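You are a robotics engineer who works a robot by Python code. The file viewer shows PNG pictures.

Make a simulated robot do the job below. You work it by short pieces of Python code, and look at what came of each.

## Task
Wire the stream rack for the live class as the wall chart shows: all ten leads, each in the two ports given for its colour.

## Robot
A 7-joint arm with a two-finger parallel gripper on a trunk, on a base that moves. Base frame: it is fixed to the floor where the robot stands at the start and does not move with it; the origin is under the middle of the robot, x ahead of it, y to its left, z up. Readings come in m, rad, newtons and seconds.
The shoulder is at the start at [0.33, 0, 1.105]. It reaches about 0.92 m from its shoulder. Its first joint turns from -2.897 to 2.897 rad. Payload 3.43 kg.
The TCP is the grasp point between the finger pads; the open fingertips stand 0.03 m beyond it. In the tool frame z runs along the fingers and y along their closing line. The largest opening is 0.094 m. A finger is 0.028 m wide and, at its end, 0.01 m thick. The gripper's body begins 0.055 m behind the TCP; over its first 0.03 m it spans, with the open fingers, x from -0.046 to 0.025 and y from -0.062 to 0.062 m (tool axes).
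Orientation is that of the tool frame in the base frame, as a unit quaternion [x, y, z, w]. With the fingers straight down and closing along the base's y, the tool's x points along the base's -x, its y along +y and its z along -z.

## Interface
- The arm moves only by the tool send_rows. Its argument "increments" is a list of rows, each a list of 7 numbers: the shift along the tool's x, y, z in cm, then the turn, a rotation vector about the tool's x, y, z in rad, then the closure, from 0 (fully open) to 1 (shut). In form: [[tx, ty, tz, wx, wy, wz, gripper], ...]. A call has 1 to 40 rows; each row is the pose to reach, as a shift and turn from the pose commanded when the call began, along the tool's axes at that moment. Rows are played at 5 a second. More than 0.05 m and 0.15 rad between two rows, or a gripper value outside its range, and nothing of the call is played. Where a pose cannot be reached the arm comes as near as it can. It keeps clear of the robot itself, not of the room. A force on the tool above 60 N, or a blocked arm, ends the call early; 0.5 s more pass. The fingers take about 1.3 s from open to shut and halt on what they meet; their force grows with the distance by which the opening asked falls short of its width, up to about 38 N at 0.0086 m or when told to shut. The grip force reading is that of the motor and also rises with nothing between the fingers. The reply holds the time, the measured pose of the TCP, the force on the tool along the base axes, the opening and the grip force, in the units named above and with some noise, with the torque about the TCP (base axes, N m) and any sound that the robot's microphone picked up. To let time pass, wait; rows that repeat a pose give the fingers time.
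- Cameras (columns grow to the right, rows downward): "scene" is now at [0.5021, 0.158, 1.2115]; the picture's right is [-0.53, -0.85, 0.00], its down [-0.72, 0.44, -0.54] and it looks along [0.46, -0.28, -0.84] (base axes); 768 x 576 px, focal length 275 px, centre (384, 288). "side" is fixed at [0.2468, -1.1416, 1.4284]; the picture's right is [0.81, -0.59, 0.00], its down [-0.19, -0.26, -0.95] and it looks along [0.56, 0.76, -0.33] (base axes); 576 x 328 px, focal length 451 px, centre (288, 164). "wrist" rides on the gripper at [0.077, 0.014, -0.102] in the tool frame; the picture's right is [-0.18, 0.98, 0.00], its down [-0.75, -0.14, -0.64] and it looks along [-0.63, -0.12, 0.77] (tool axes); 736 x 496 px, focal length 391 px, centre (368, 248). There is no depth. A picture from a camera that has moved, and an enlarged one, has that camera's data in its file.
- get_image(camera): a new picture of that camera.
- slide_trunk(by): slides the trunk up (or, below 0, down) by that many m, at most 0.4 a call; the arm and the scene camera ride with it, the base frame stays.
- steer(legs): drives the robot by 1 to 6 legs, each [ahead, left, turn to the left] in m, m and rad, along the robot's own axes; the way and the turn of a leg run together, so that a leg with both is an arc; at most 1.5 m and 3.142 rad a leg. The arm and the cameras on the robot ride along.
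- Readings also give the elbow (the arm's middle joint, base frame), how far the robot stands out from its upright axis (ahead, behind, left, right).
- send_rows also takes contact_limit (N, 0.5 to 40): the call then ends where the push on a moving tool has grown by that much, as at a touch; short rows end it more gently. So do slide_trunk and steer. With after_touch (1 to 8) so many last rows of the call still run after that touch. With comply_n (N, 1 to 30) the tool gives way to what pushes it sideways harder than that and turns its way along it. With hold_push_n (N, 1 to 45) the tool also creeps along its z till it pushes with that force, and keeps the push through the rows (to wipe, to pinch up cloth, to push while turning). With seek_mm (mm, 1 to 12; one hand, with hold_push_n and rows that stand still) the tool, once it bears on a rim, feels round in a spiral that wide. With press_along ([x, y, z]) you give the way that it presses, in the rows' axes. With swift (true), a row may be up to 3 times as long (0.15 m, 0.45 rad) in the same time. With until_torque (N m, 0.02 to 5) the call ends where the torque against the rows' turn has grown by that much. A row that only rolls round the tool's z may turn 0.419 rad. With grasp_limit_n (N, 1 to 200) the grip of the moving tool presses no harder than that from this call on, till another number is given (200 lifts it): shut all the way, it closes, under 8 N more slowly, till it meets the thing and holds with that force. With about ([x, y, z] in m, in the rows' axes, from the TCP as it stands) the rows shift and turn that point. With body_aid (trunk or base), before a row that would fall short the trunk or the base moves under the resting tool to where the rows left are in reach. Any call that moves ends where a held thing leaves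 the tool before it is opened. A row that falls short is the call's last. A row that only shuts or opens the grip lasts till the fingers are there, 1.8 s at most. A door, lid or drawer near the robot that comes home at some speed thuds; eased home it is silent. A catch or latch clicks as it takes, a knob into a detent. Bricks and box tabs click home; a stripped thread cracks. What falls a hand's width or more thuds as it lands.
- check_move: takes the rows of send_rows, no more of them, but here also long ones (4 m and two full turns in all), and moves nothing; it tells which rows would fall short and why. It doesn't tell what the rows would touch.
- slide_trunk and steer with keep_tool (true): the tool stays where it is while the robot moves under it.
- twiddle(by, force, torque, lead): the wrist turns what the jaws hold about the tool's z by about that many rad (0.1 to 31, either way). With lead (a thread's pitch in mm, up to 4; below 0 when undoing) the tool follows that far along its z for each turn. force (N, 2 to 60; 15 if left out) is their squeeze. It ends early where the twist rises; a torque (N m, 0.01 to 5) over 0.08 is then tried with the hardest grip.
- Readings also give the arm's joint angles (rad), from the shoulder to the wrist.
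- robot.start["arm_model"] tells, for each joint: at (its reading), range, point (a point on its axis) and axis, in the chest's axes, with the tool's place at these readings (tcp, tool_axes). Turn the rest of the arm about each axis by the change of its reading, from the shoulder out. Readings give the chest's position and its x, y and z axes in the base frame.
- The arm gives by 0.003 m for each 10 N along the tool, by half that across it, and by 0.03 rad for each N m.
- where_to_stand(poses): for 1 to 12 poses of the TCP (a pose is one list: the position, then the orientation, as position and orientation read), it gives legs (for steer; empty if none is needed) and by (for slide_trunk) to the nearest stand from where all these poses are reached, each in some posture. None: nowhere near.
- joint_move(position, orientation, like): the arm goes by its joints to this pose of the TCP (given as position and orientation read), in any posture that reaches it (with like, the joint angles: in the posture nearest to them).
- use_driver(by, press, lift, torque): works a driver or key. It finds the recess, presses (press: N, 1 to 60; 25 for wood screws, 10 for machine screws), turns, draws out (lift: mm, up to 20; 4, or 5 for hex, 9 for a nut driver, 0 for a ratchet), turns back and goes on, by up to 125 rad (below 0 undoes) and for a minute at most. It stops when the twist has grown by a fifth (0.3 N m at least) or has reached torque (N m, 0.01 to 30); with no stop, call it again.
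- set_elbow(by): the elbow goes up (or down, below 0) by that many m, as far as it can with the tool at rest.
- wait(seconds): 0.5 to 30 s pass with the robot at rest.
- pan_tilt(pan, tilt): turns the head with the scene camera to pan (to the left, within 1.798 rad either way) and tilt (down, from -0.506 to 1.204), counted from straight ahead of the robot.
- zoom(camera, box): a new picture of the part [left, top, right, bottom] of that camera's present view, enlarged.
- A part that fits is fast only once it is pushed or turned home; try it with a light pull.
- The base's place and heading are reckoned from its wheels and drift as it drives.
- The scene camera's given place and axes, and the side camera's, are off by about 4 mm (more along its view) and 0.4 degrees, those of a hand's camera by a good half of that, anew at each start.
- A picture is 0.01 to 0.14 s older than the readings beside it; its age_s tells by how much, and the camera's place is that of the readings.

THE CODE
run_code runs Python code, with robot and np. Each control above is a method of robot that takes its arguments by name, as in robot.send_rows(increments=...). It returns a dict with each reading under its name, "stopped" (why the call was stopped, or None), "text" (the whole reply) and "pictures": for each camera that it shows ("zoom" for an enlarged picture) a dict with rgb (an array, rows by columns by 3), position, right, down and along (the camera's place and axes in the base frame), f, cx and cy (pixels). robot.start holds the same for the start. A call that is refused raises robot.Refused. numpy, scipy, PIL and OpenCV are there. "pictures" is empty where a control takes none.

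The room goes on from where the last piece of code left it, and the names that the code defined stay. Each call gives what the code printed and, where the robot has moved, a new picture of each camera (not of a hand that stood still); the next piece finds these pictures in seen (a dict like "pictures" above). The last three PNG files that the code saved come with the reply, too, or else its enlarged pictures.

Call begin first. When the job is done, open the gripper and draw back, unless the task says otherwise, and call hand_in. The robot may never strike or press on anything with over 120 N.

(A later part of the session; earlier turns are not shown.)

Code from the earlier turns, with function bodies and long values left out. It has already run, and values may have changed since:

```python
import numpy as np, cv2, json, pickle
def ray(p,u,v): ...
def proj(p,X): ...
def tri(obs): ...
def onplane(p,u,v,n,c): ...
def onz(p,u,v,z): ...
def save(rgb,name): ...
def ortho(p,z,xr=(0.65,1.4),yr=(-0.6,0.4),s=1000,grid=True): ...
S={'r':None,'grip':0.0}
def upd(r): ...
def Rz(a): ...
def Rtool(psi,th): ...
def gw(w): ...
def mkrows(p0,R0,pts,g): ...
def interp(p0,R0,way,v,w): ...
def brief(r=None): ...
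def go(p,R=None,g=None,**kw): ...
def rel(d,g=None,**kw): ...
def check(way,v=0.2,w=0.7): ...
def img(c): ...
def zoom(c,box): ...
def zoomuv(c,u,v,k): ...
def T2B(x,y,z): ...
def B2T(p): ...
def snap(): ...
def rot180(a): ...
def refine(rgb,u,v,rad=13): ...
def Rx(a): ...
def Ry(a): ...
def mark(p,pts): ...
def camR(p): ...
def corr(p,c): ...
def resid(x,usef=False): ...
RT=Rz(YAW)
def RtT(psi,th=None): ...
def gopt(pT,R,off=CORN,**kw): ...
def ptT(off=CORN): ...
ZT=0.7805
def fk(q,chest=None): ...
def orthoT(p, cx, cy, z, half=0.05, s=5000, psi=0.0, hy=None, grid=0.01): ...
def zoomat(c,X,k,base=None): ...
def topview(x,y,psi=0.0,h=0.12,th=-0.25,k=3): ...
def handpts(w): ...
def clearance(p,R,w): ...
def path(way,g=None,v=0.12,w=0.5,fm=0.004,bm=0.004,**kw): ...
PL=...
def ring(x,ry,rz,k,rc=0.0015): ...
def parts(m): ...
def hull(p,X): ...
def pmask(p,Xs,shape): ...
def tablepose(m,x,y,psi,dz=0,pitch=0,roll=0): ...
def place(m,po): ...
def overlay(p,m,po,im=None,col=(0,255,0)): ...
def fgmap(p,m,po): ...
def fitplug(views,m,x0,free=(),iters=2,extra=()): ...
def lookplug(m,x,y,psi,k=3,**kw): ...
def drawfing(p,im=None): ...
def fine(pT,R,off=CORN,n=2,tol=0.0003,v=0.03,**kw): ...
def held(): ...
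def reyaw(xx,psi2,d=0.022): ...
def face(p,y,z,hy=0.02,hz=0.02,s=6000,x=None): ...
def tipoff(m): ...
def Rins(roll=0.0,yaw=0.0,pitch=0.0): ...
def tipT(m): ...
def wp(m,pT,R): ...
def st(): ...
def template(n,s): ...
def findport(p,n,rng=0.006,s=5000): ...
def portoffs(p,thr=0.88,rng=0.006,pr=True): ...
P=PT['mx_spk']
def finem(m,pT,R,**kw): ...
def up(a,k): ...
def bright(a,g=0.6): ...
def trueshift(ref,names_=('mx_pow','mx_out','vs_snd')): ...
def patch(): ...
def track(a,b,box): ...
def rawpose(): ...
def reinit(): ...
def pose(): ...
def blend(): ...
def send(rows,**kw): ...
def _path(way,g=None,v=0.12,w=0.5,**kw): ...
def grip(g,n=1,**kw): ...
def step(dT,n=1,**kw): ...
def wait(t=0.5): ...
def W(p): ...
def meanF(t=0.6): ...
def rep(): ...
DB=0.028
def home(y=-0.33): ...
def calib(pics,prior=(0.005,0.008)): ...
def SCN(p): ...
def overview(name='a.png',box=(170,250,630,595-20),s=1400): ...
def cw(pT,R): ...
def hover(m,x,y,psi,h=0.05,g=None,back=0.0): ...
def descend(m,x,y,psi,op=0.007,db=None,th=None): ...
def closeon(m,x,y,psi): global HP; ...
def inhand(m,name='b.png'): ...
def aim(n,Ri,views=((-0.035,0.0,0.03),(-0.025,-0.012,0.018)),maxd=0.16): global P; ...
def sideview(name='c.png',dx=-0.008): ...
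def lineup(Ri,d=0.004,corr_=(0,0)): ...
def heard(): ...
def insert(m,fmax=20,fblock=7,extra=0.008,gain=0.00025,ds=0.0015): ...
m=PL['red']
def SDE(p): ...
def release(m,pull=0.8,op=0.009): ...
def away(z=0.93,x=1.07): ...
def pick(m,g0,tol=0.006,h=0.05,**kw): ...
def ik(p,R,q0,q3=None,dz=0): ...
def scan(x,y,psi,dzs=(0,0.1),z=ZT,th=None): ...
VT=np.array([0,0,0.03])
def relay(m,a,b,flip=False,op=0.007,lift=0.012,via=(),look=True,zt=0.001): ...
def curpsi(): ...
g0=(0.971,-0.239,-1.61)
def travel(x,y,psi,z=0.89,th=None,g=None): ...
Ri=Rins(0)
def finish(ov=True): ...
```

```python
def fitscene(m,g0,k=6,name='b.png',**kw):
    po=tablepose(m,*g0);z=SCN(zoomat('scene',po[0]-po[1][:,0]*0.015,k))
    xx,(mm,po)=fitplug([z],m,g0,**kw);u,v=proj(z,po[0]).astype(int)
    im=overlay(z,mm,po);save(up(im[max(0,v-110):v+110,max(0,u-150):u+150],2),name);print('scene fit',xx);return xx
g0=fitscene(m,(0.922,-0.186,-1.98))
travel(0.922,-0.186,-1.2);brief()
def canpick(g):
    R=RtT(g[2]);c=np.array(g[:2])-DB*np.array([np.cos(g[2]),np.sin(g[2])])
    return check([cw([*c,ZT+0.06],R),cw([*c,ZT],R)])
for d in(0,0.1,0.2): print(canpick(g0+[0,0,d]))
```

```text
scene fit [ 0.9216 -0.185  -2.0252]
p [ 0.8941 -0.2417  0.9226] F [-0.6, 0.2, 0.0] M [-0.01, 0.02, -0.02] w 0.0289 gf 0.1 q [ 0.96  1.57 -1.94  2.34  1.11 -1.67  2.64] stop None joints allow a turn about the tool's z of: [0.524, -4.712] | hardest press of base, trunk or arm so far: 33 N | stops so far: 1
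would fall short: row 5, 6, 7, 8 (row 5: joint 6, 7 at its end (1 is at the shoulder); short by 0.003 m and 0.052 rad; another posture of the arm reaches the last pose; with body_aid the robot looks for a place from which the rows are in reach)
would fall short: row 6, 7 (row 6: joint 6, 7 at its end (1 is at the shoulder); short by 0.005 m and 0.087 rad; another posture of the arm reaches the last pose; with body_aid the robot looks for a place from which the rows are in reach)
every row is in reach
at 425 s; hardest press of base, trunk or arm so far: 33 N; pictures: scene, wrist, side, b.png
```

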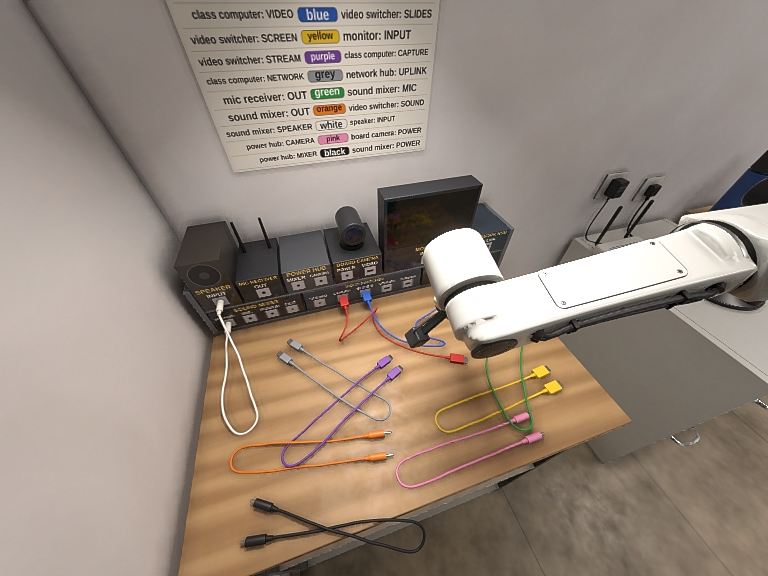

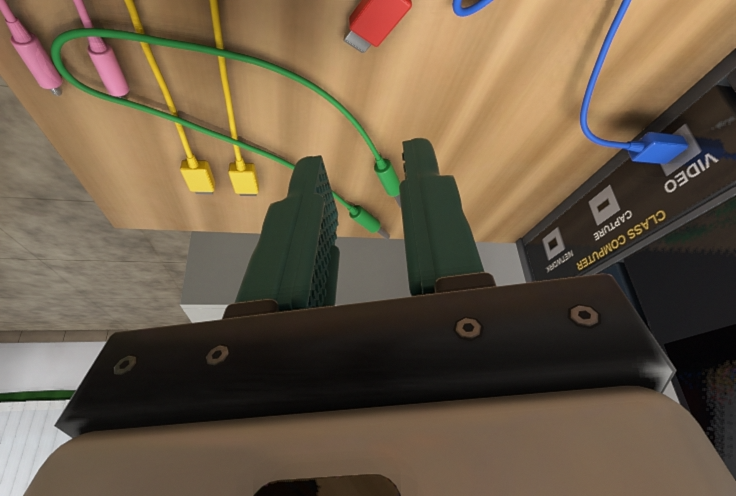

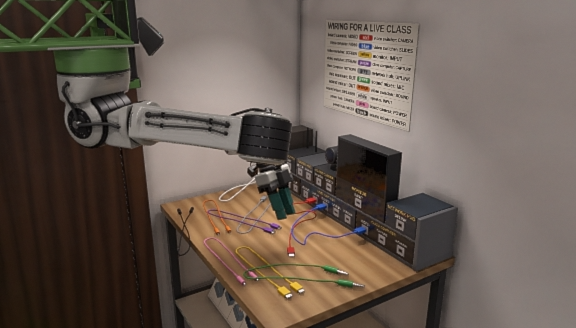

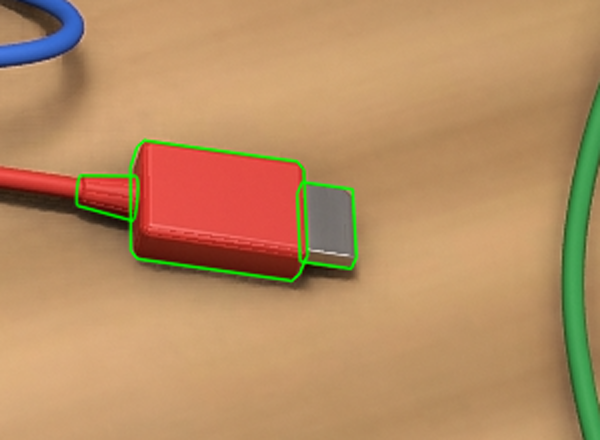

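```python
travel(0.93,-0.17,0.0,th=0.1);travel(0.93,-0.15,g0[2]+np.pi,th=0.0)
relay(m,g0,(0.925,-0.185,-1.15),flip=True)
z=W(img('wrist'));save(orthoT(z,0.93,-0.17,ZT+0.008,0.06,5000,hy=0.08),'b.png')
```

```text
plug [ 0.9221 -0.1893 -2.038 ]
down 0.0010000000000000009 False
w 0.0189
at 442 s; hardest press of base, trunk or arm so far: 33 N; pictures: scene, wrist, side, a.png, b.png
```

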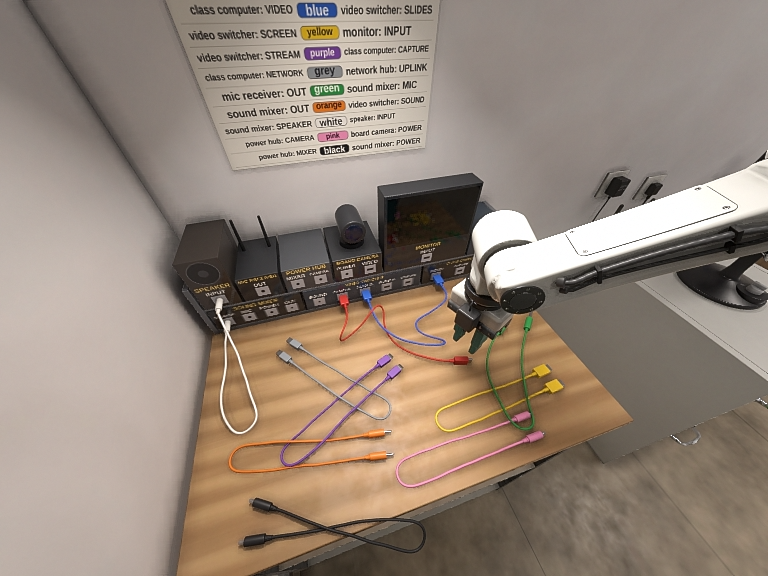

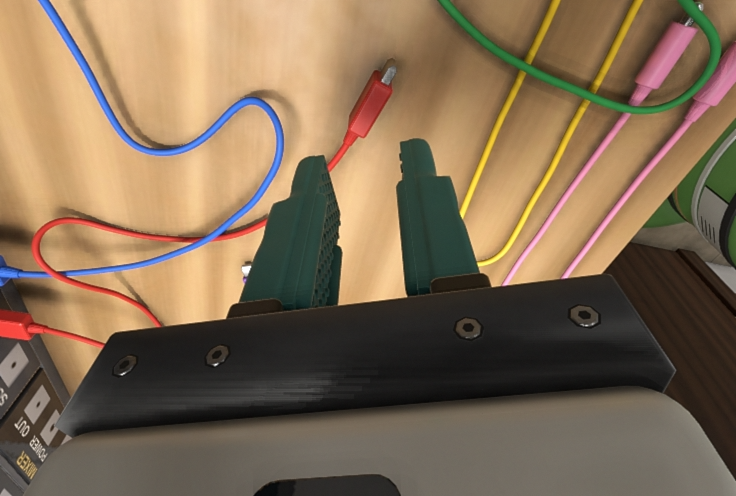

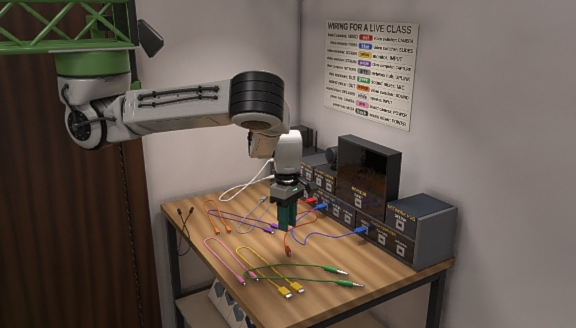

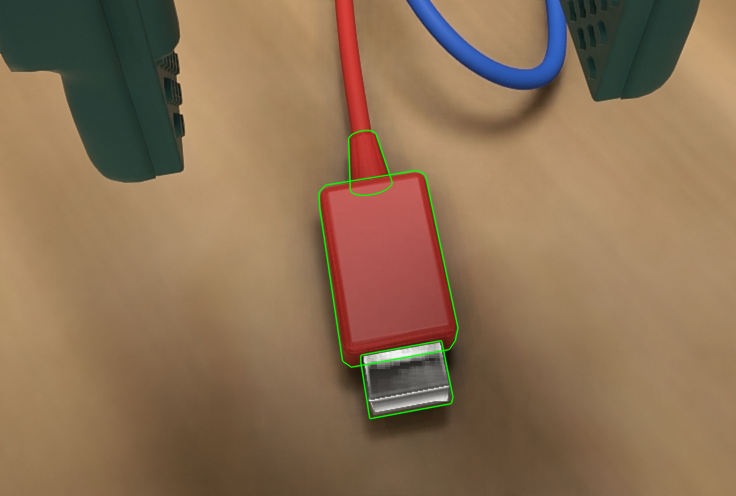

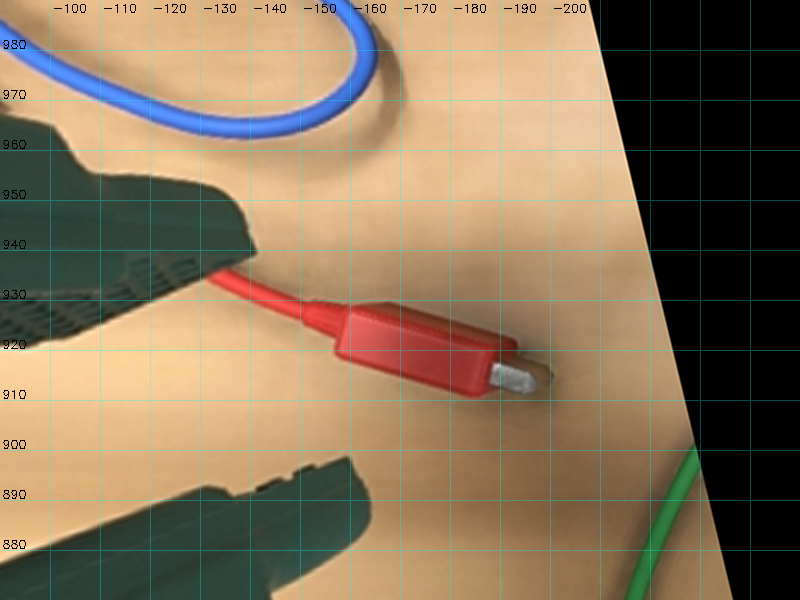

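```python
X=T2B(0.92,-0.18,ZT+0.01)
save(rot180(bright(zoomat('wrist',X,6)['rgb'],0.8)),'a.png')
save(up(bright(zoomat('side',X,16)['rgb'],0.8),1.3),'b.png')
save(bright(zoomat('scene',X,10)['rgb'],0.8),'c.png')
me=dict(m,w=0.010,t=0.020,tw=0.0045,tt=0.014)
print(check([cw([0.93,-0.16,ZT+0.08],RtT(0.3))]))
```

```text
every row is in reach
at 442 s; hardest press of base, trunk or arm so far: 33 N; pictures: scene, wrist, side, a.png, b.png, c.png
```

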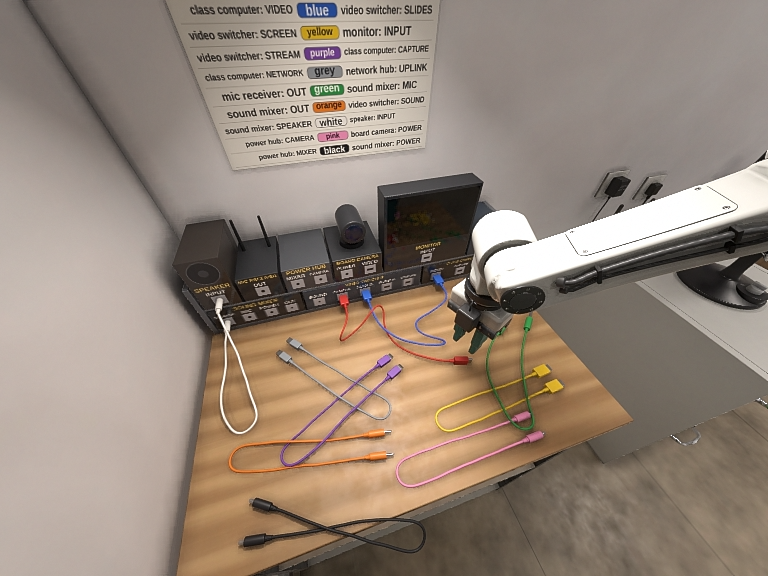

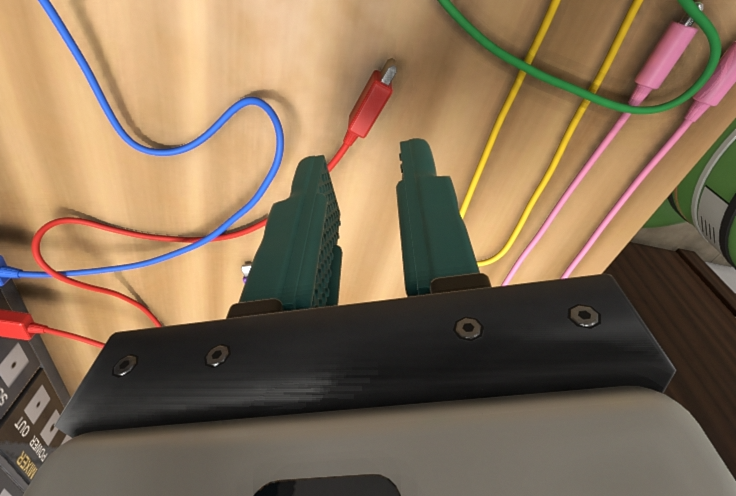

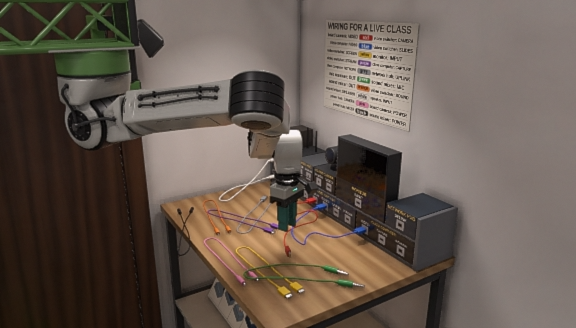

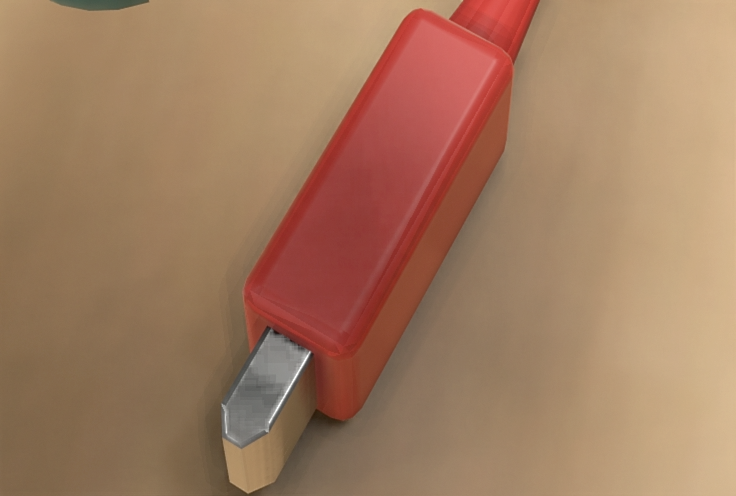

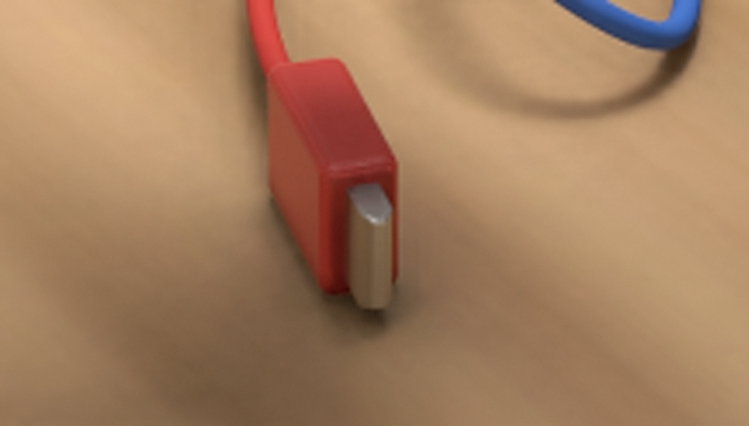

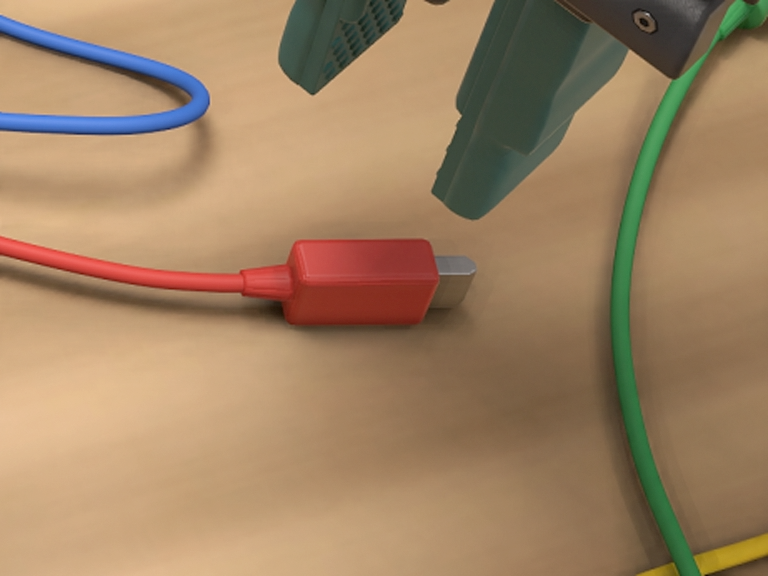

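```python
xx,z=lookplug(me,0.916,-0.190,-1.83)
ax=np.array([np.cos(xx[2]),np.sin(xx[2])]);lf=np.array([-ax[1],ax[0]]);c=xx[:2]-ax*0.015;print(c,lf)
R=RtT(xx[2]+np.pi,0.0)
gopt([*(c+lf*0.020),ZT+0.05],R,VT,g=0.99);grip(0.99)
gopt([*(c+lf*0.020),ZT+0.016],R,VT,v=0.03,contact_limit=3)
gopt([*(c-lf*0.002),ZT+0.016],R,VT,v=0.02,contact_limit=3)
gopt([*(c-lf*0.006),ZT+0.013],R,VT,v=0.02,contact_limit=3);wait()
gopt([*(c-lf*0.006),ZT+0.08],R,VT,g=gw(0.05));wait()
z=W(img('wrist'));save(orthoT(z,0.92,-0.17,ZT+0.008,0.06,5000,hy=0.08),'b.png')
```

```text
plug [ 0.916  -0.1911 -1.8663]
[ 0.9203 -0.1767] [ 0.9566 -0.2913]
at 450 s; hardest press of base, trunk or arm so far: 33 N; pictures: scene, wrist, side, a.png, b.png
```

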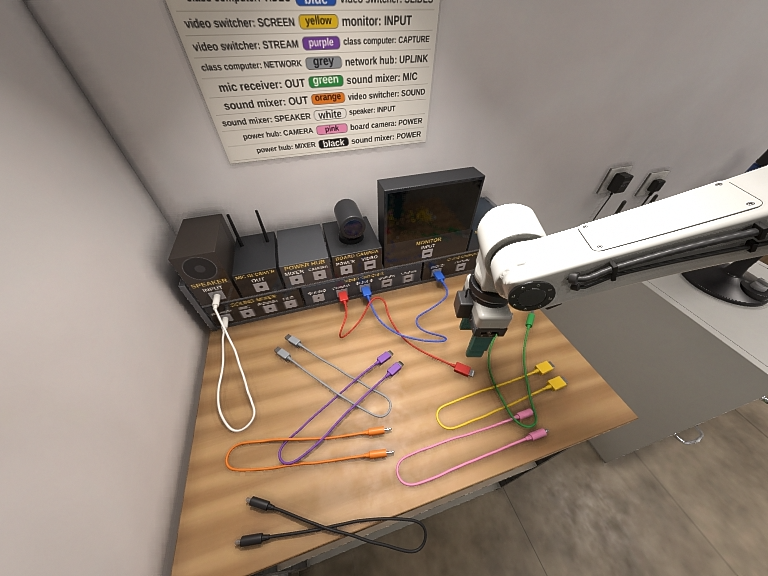

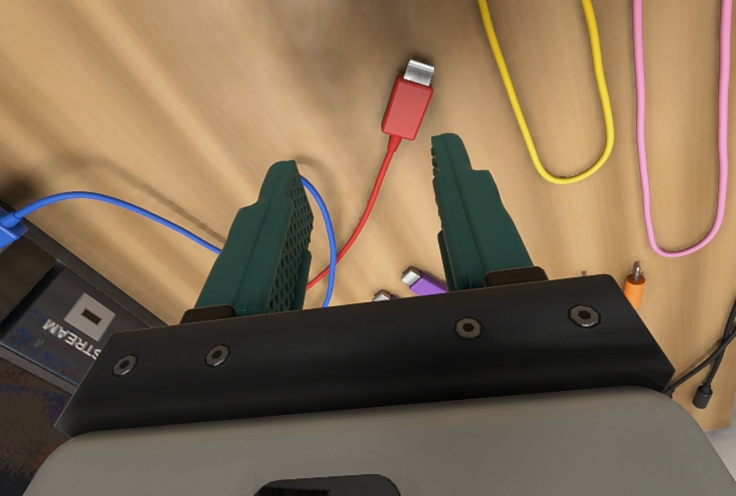

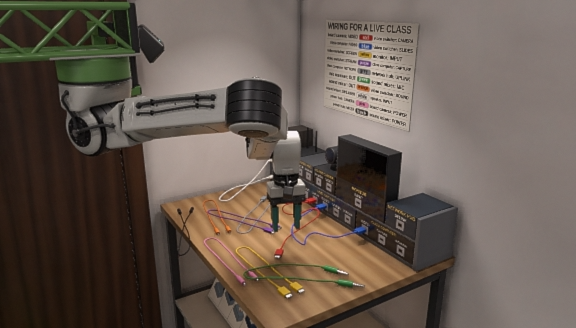

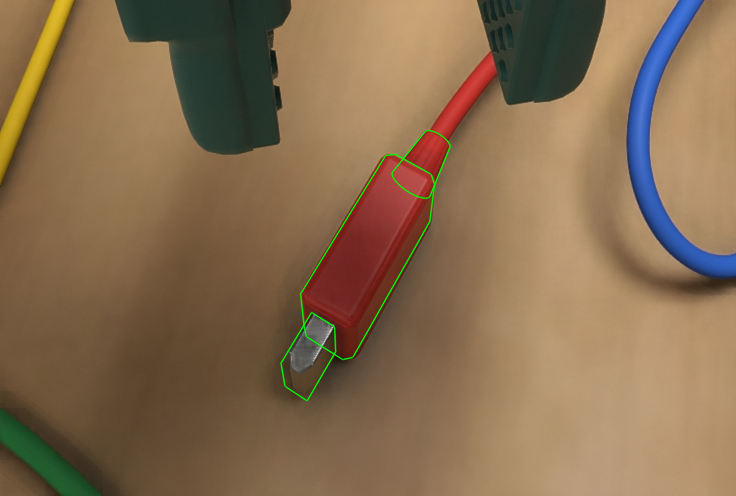

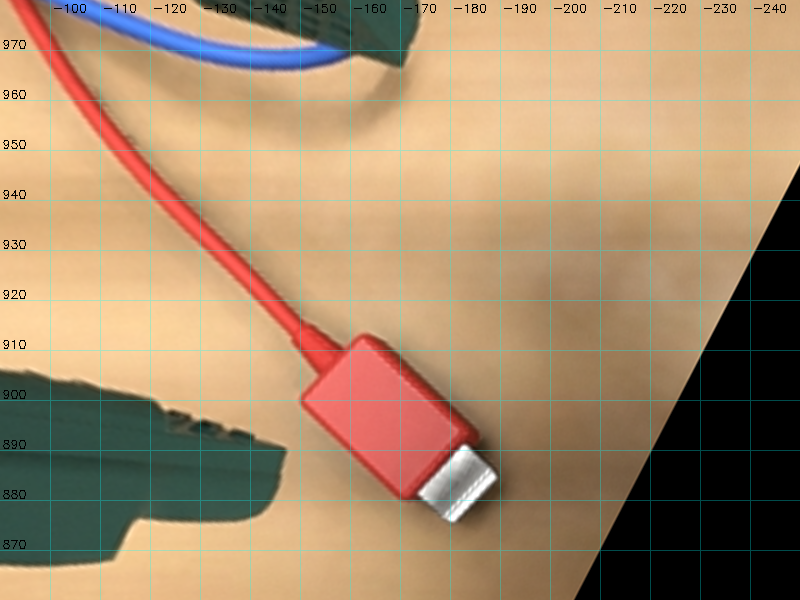

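```python
g0,z=lookplug(m,0.886,-0.178,-2.3)
print(S['r']['trunk travel left (down, up)'],S['r']['chest position'])
scan(*g0,dzs=(0.15,0.22))
```

```text
plug [ 0.8864 -0.1778 -2.3325]
[-0.385, 0.225] [0.4829, -0.1471, 1.1886]
0.15 [ 0.62  0.33 -1.    1.49  0.1  -2.03  2.67] err 0.000 margin -0.02 elbow [ 0.63 -0.16  0.99]
0.15 [ 0.85  0.47 -1.4   1.54  0.36 -2.01  2.87] err 0.000 margin -0.01 elbow [ 0.64 -0.21  1.01]
0.15 [ 0.93  0.79 -1.8   1.62  0.79 -1.85  3.19] err 0.000 margin -0.19 elbow [ 0.68 -0.28  1.07]
0.15 [ 0.75  1.23 -2.2   1.67  1.25 -1.4   3.46] err 0.000 margin -0.46 elbow [ 0.77 -0.31  1.2 ]
0.15 [ 0.52  1.48 -2.5   1.68  1.52 -1.03  3.54] err 0.000 margin -0.53 elbow [ 0.83 -0.26  1.28]
0.22 [ 0.57  0.34 -1.    1.26  0.12 -1.82  2.7 ] err 0.000 margin 0.19 elbow [ 0.63 -0.15  1.07]
0.22 [ 0.78  0.46 -1.4   1.31  0.35 -1.8   2.87] err 0.000 margin 0.14 elbow [ 0.64 -0.2   1.08]
0.22 [ 0.85  0.71 -1.8   1.38  0.72 -1.68  3.12] err 0.000 margin -0.12 elbow [ 0.68 -0.25  1.12]
0.22 [ 0.7   1.07 -2.2   1.45  1.16 -1.35  3.37] err 0.000 margin -0.37 elbow [ 0.76 -0.28  1.21]
0.22 [ 0.49  1.3  -2.5   1.46  1.47 -1.02  3.47] err 0.000 margin -0.47 elbow [ 0.81 -0.24  1.28]
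at 450 s; hardest press of base, trunk or arm so far: 33 N; pictures: a.png
```

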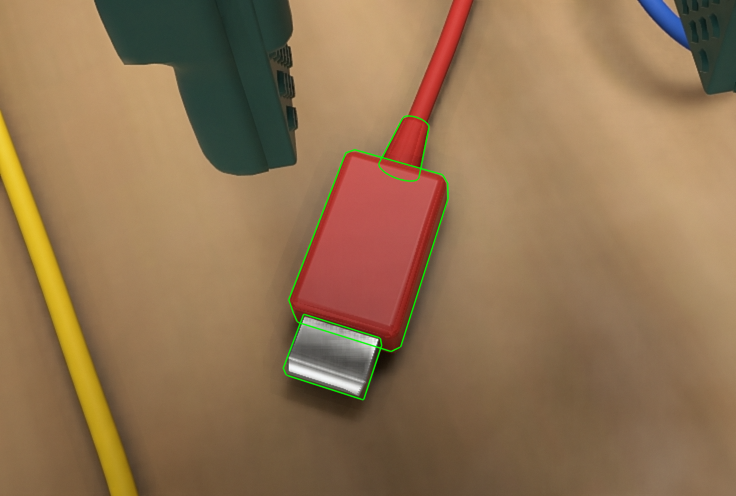

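```python
def trunk(by):
    r=upd(robot.slide_trunk(by=by,keep_tool=True));wait();reinit();print(r['stopped'],S['r']['chest position'],S['r']['trunk travel left (down, up)'])
def elbow(by):
    r=upd(robot.set_elbow(by=by));wait();reinit();print(np.round(S['r']['joint angles'],2),B2T(S['r']['elbow']))
gopt([0.92,-0.17,0.89],pose()[1]);travel(0.90,-0.17,-1.3)
trunk(0.21);brief();st()
print(canpick(g0))
```

```text
None [0.4816, -0.1486, 1.386] [-0.581, 0.029]
p [ 0.8772 -0.2237  0.9227] F [-0.2, 0.1, -0.2] M [-0.04, -0.06, 0.0] w 0.0496 gf 0.0 q [ 0.87  1.28 -2.27  2.07  0.78 -1.53  2.78] stop None mean force: [-0.15, -0.39, -0.31] | hardest press of base, trunk or arm so far: 33 N | stops so far: 1
elbowT [ 0.7412 -0.3517  1.2549] chest z 1.386
every row is in reach
at 460 s; hardest press of base, trunk or arm so far: 33 N; pictures: scene, wrist, side
```

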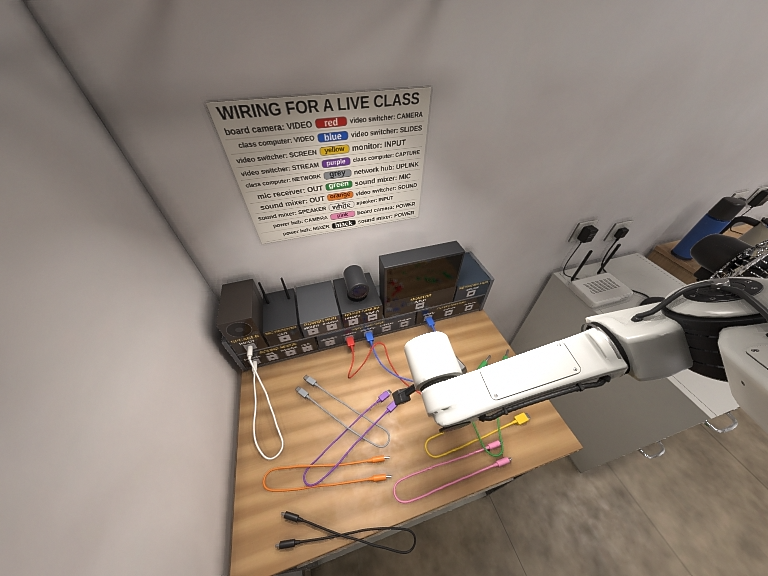

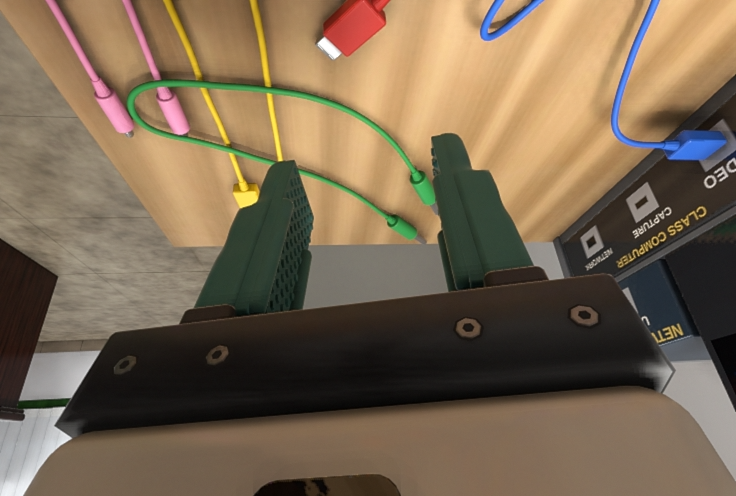

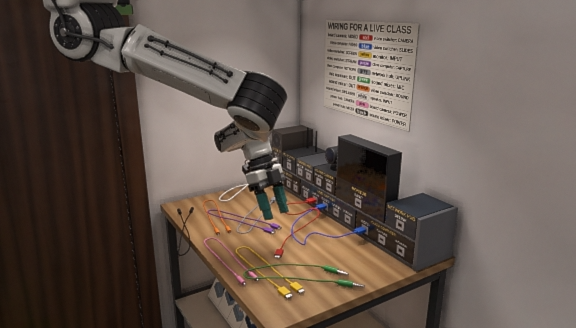

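```python
elbow(-0.12)
pick(m,g0);brief();st()
```

```text
[ 1.07  0.9  -2.06  2.02  0.51 -1.82  2.43] [ 0.6576 -0.3312  1.1391]
plug [ 0.888  -0.1732 -2.3435]
touch [-0.  0.  0.] [0.0, 0.2, 0.6] True
w 0.0186 gf 37.9 F [-1.0, -0.2, 1.7]
in hand [-0.0136  0.      0.0367]
p [ 0.8901 -0.235   0.8434] F [0.0, -0.2, 0.0] M [0.01, 0.02, 0.01] w 0.0186 gf 37.9 q [ 0.86  0.57 -1.55  1.5   0.52 -1.93  3.  ] stop None mean force: [-0.02, 0.16, -0.59] | hardest press of base, trunk or arm so far: 33 N | stops so far: 1
elbowT [ 0.6561 -0.2328  1.0745] chest z 1.3866
at 474 s; hardest press of base, trunk or arm so far: 33 N; pictures: scene, wrist, side, a.png, b.png
```

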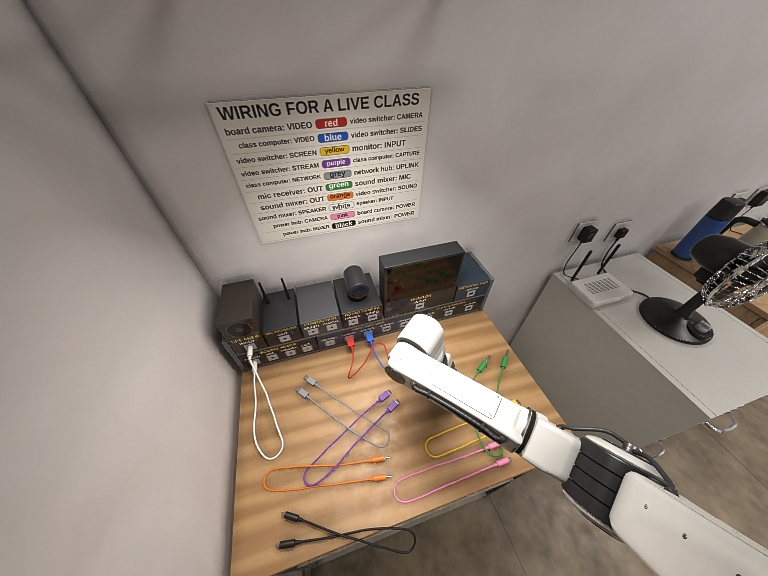

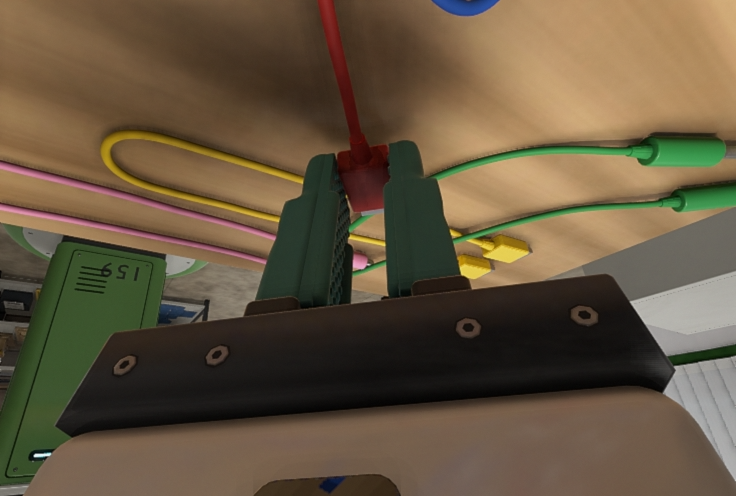

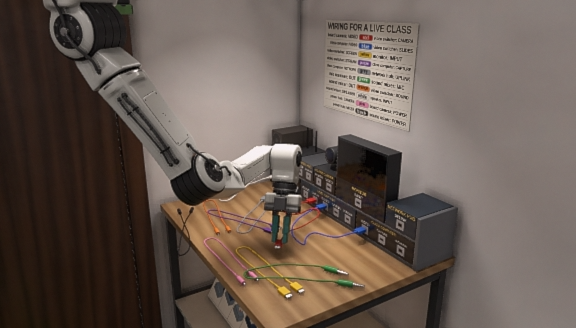

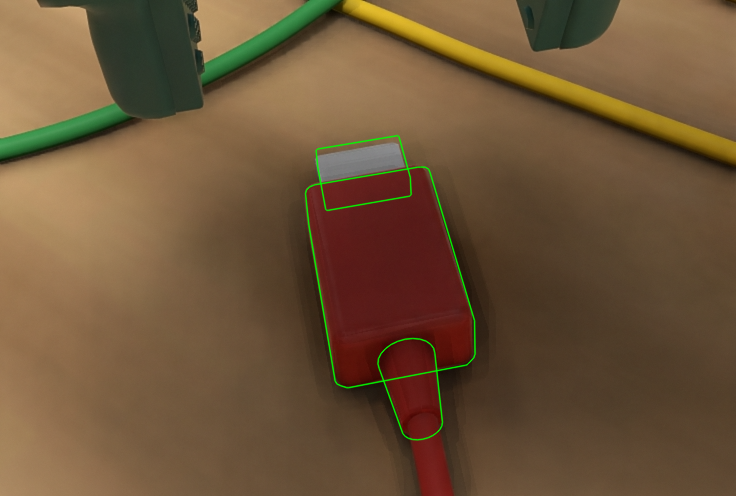

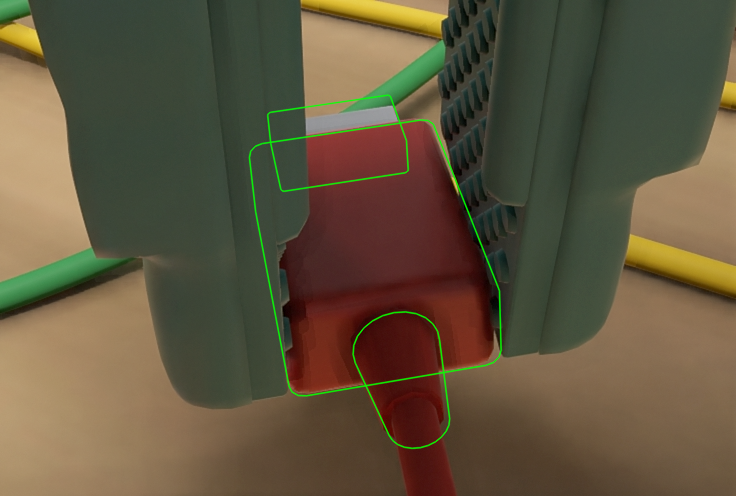

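```python
path([wp(m,[0.93,-0.15,0.87],Rins(0,-1.5)),wp(m,[1.0,-0.08,0.90],Rins(0,-0.5))],v=0.08)
trunk(-0.15);elbow(0.08)
Ri=Rins(0)
path([wp(m,[1.05,0.01,0.92],Rins(0,-0.2)),wp(m,[1.10,-0.02,0.92],Ri)],v=0.1)
aim('bc_vid',Ri);lineup(Ri,0.004,(-0.0003,0.0003));sideview();st();z=inhand(m)
```

```text
None [0.4818, -0.148, 1.2375] [-0.432, 0.178]
[ 0.81  1.4  -1.91  2.21  0.85 -1.58  2.  ] [ 0.7708 -0.3424  1.1591]
{'vs_snd': (-2.1, 0.9), 'vs_scr': (-1.3, 1.7), 'vs_str': (-0.3, 2.8), 'ph_cam': (-2.6, 1.3), 'bc_pow': (-2.0, 1.1), 'mon_in': (-0.1, 2.3)}
{'vs_snd': (-0.2, -2.0), 'vs_scr': (-1.7, -1.1), 'vs_str': (-1.2, -0.1), 'ph_cam': (-1.1, -0.8), 'bc_pow': (-1.1, -1.0), 'mon_in': (-1.3, 0.2)}
port offset [-1.2 -0.8]
F0 [ 0.1216  0.2117 -0.18  ]
elbowT [ 0.8096 -0.2924  1.171 ] chest z 1.2391
at 491 s; hardest press of base, trunk or arm so far: 33 N; pictures: scene, wrist, side, c.png, b.png
```

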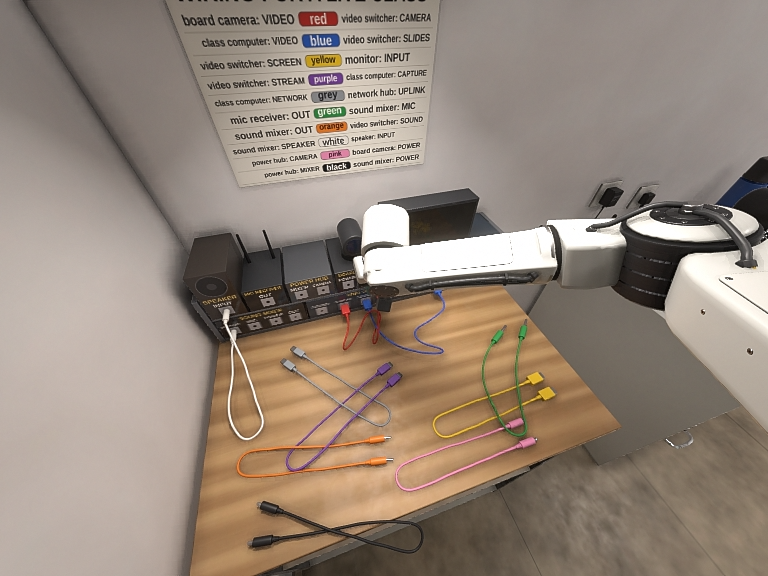

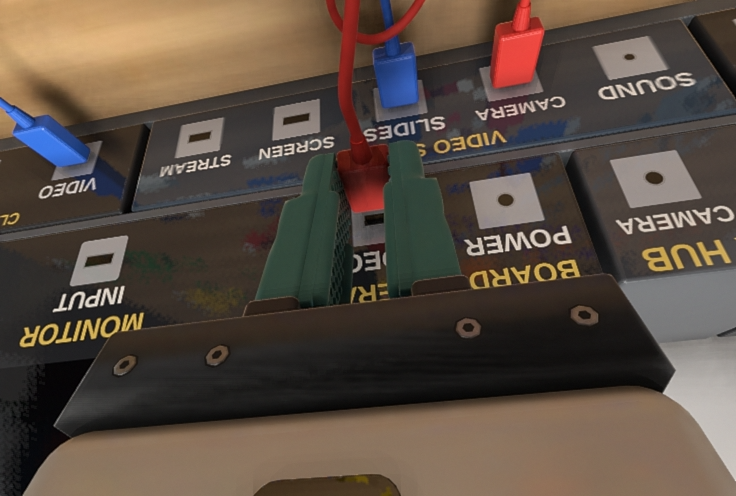

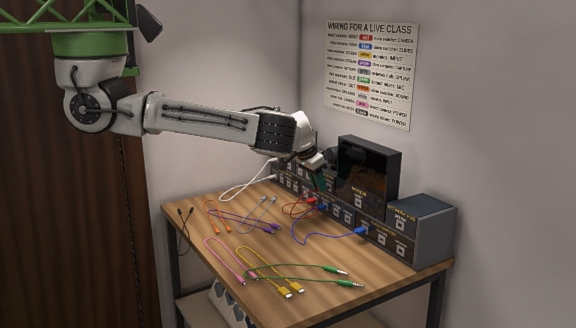

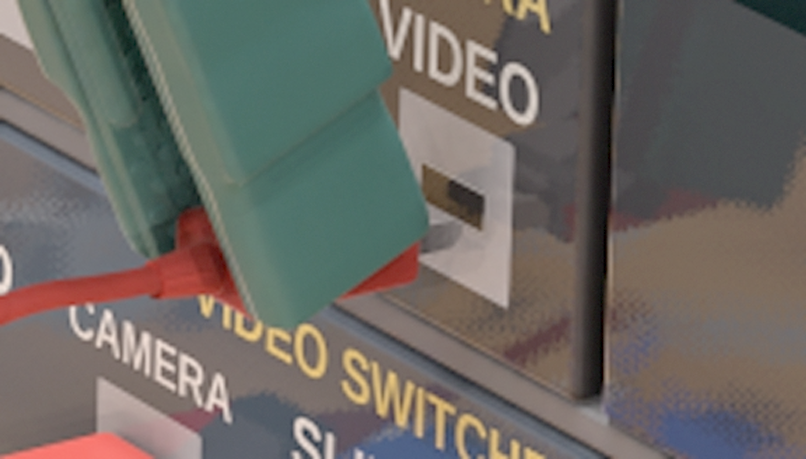

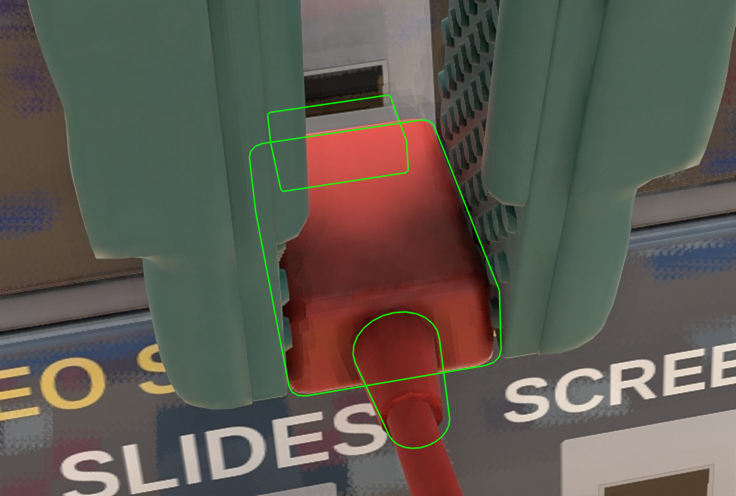

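```python
step([0,0,0.0013]);finish()
```

```text
[-2.5 -0.3  1.6] [-0.  -0.2 -0.3] 
[-1.  -0.3  1.6] [ 0.  -0.5 -0.4] 
[-0.4 -0.3  1.6] [ 0.  -0.6  0.8] 
[ 1.1 -0.5  1.8] [-2.6  0.3  0.6] 
[ 2.6 -0.5  1.8] [-3.1 -0.1  1.2] 
[ 4.1 -0.5  2.1] [-5.8 -0.   2.1] 
[ 5.6 -0.5  2.6] [-8.5 -0.3  0.4] 
[ 7.1 -0.5  2.6] [-10.6  -0.6   1.1] 
[ 8.6 -0.5  2.7] [-11.1   0.3   0.7] 
[10.1 -0.5  2.8] [-9.1 -0.5 -1.1] heard: snap
snap
home [11.1 -0.5  2.8] [-8.9  0.1  0.2] []
pull [ 2.9  2.5 -3.4] at [ 6.6 -0.5  2.8] []
at 518 s; hardest press of base, trunk or arm so far: 33 N; pictures: scene, wrist, side, c.png, a.png
```

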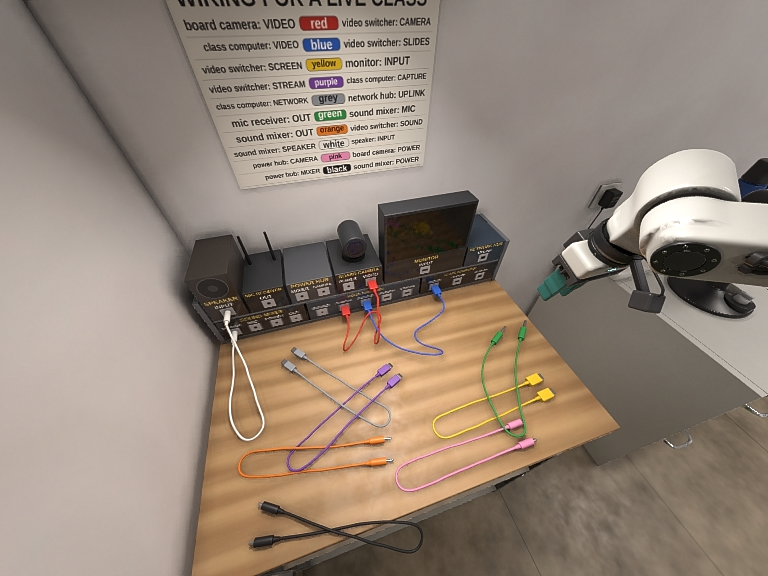

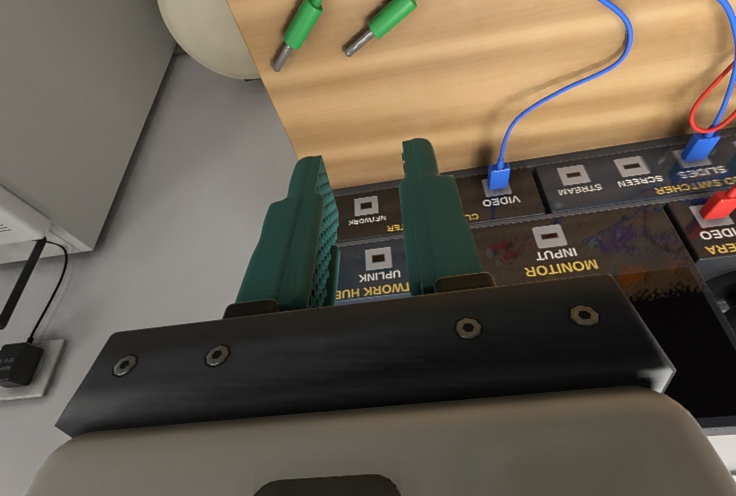

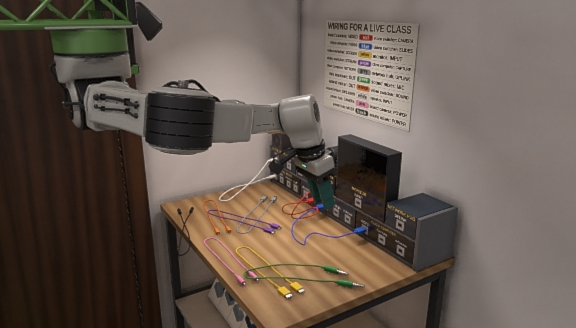

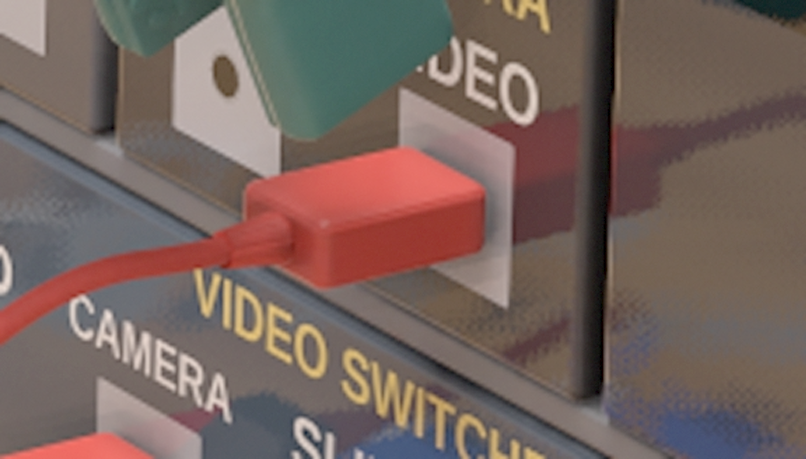

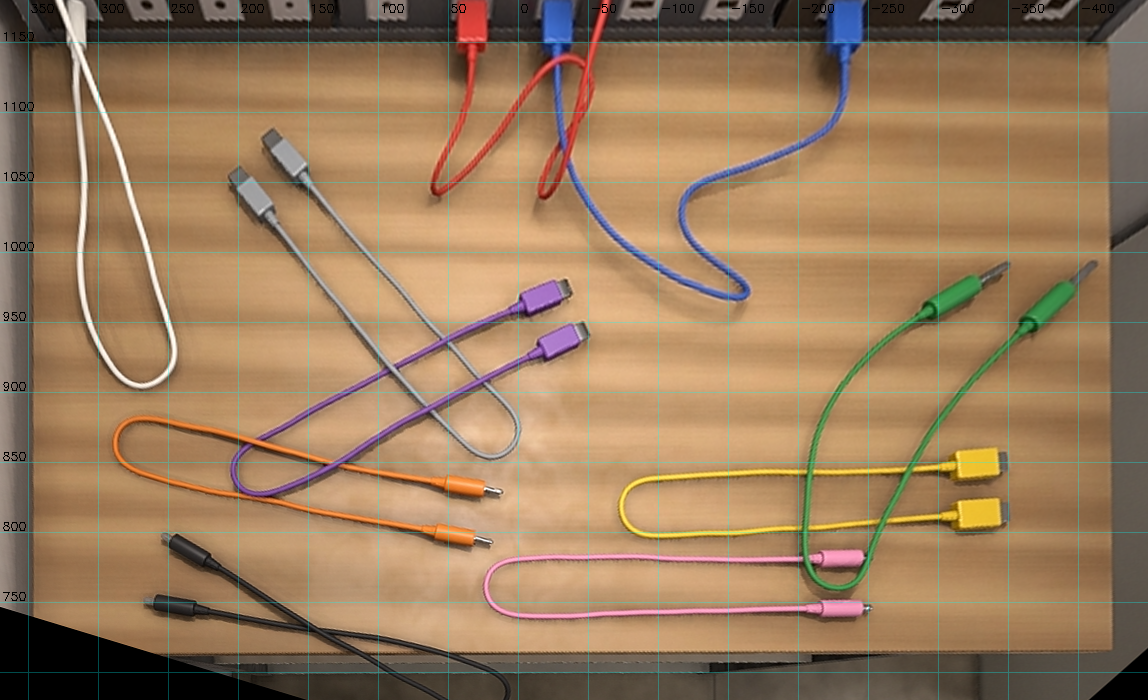

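```python
def release(m,pull=0.8,op=0.009,fh=14.5):
    for i in range(5):
        step([0.001,0,0],2,contact_limit=10);F=meanF(0.5)-S['F0'];print('home',np.round((tipT(m)-P)*1000,1),np.round(F,1),heard())
        if F[0]<-fh: break
    step([-0.002,0,0],2);F=meanF(0.5)-S['F0']
    for i in range(14):
        if F[0]>pull: break
        step([-0.001 if F[0]<-5 else -0.0005,0,0]);F=meanF(0.5)-S['F0']
    print('pull',np.round(F,1),'at',np.round((tipT(m)-P)*1000,1),heard())
    if F[0]<=pull: return False
    step([0.0006,0,0]);grip(gw(m['w']+op),2)
    S['hold']=False
    p,R=pose();go(p-R[:,2]*0.03,R,v=0.04,fm=-0.01,bm=-0.01);wait();return True
z=SCN(zoomat('scene',T2B(0.92,0.1,ZT),4));save(z['rgb'],'c.png')
PL['purple']=dict(k='box',L=.030,w=.018,t=.009,tl=.010,tw=.012,tt=.0045);m=PL['purple']
g1=fitscene(m,(0.973,-0.03,-1.25),free=('L','w','t'),name='a.png')
g2=fitscene(m,(0.943,-0.043,-1.2),free=('L','w','t'),name='b.png')
```

```text
scene fit [ 0.9746 -0.035  -1.1724  0.0341  0.0146  0.0099]
scene fit [ 0.9434 -0.0462 -1.1216  0.0339  0.0123  0.0137]
at 518 s; hardest press of base, trunk or arm so far: 33 N; pictures: c.png, a.png, b.png
```

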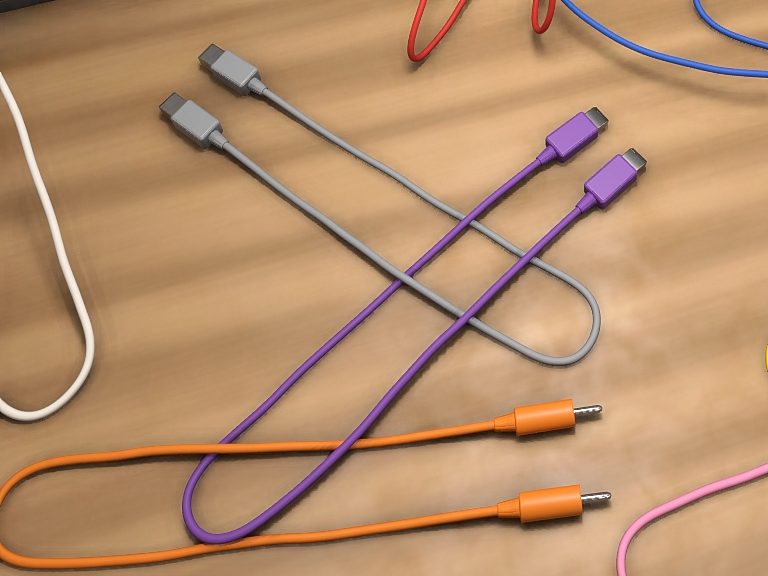

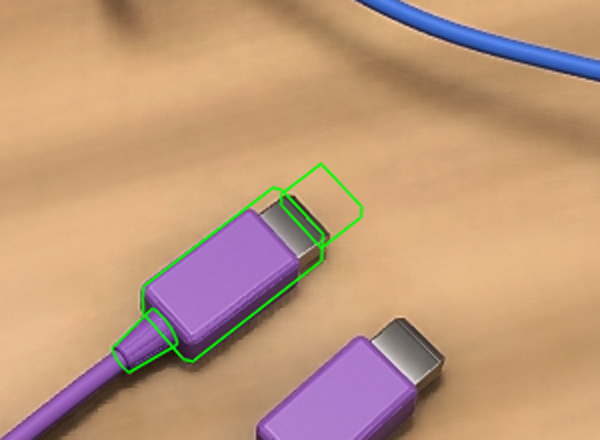

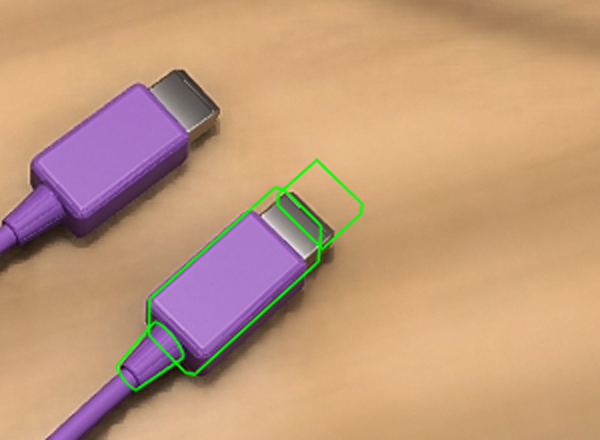

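```python
z=topview(0.955,-0.025,psi=0.0,th=0.0,k=2.6);save(orthoT(z,0.955,-0.02,ZT+0.007,0.04,8000),'a.png')
z=topview(0.85,0.19,psi=0.0,th=0.0,k=2.2);save(orthoT(z,0.85,0.19,ZT+0.003,0.04,8000,hy=0.05),'b.png')
z2=zoomat('side',T2B(0.85,0.19,ZT),12);save(z2['rgb'],'c.png')
```

```text
tcp [ 0.9508 -0.0221  0.8986] elbow [0.7578, -0.3868, 1.1795] q [ 0.73  1.42 -1.88  2.05  1.29 -1.37  1.38] None
tcp [0.8461 0.1943 0.8982] elbow [0.8369, -0.2255, 1.1494] q [ 0.23  1.34 -1.81  2.06  1.25 -1.48  1.88] None
at 524 s; hardest press of base, trunk or arm so far: 33 N; pictures: scene, wrist, side, a.png, b.png, c.png
```

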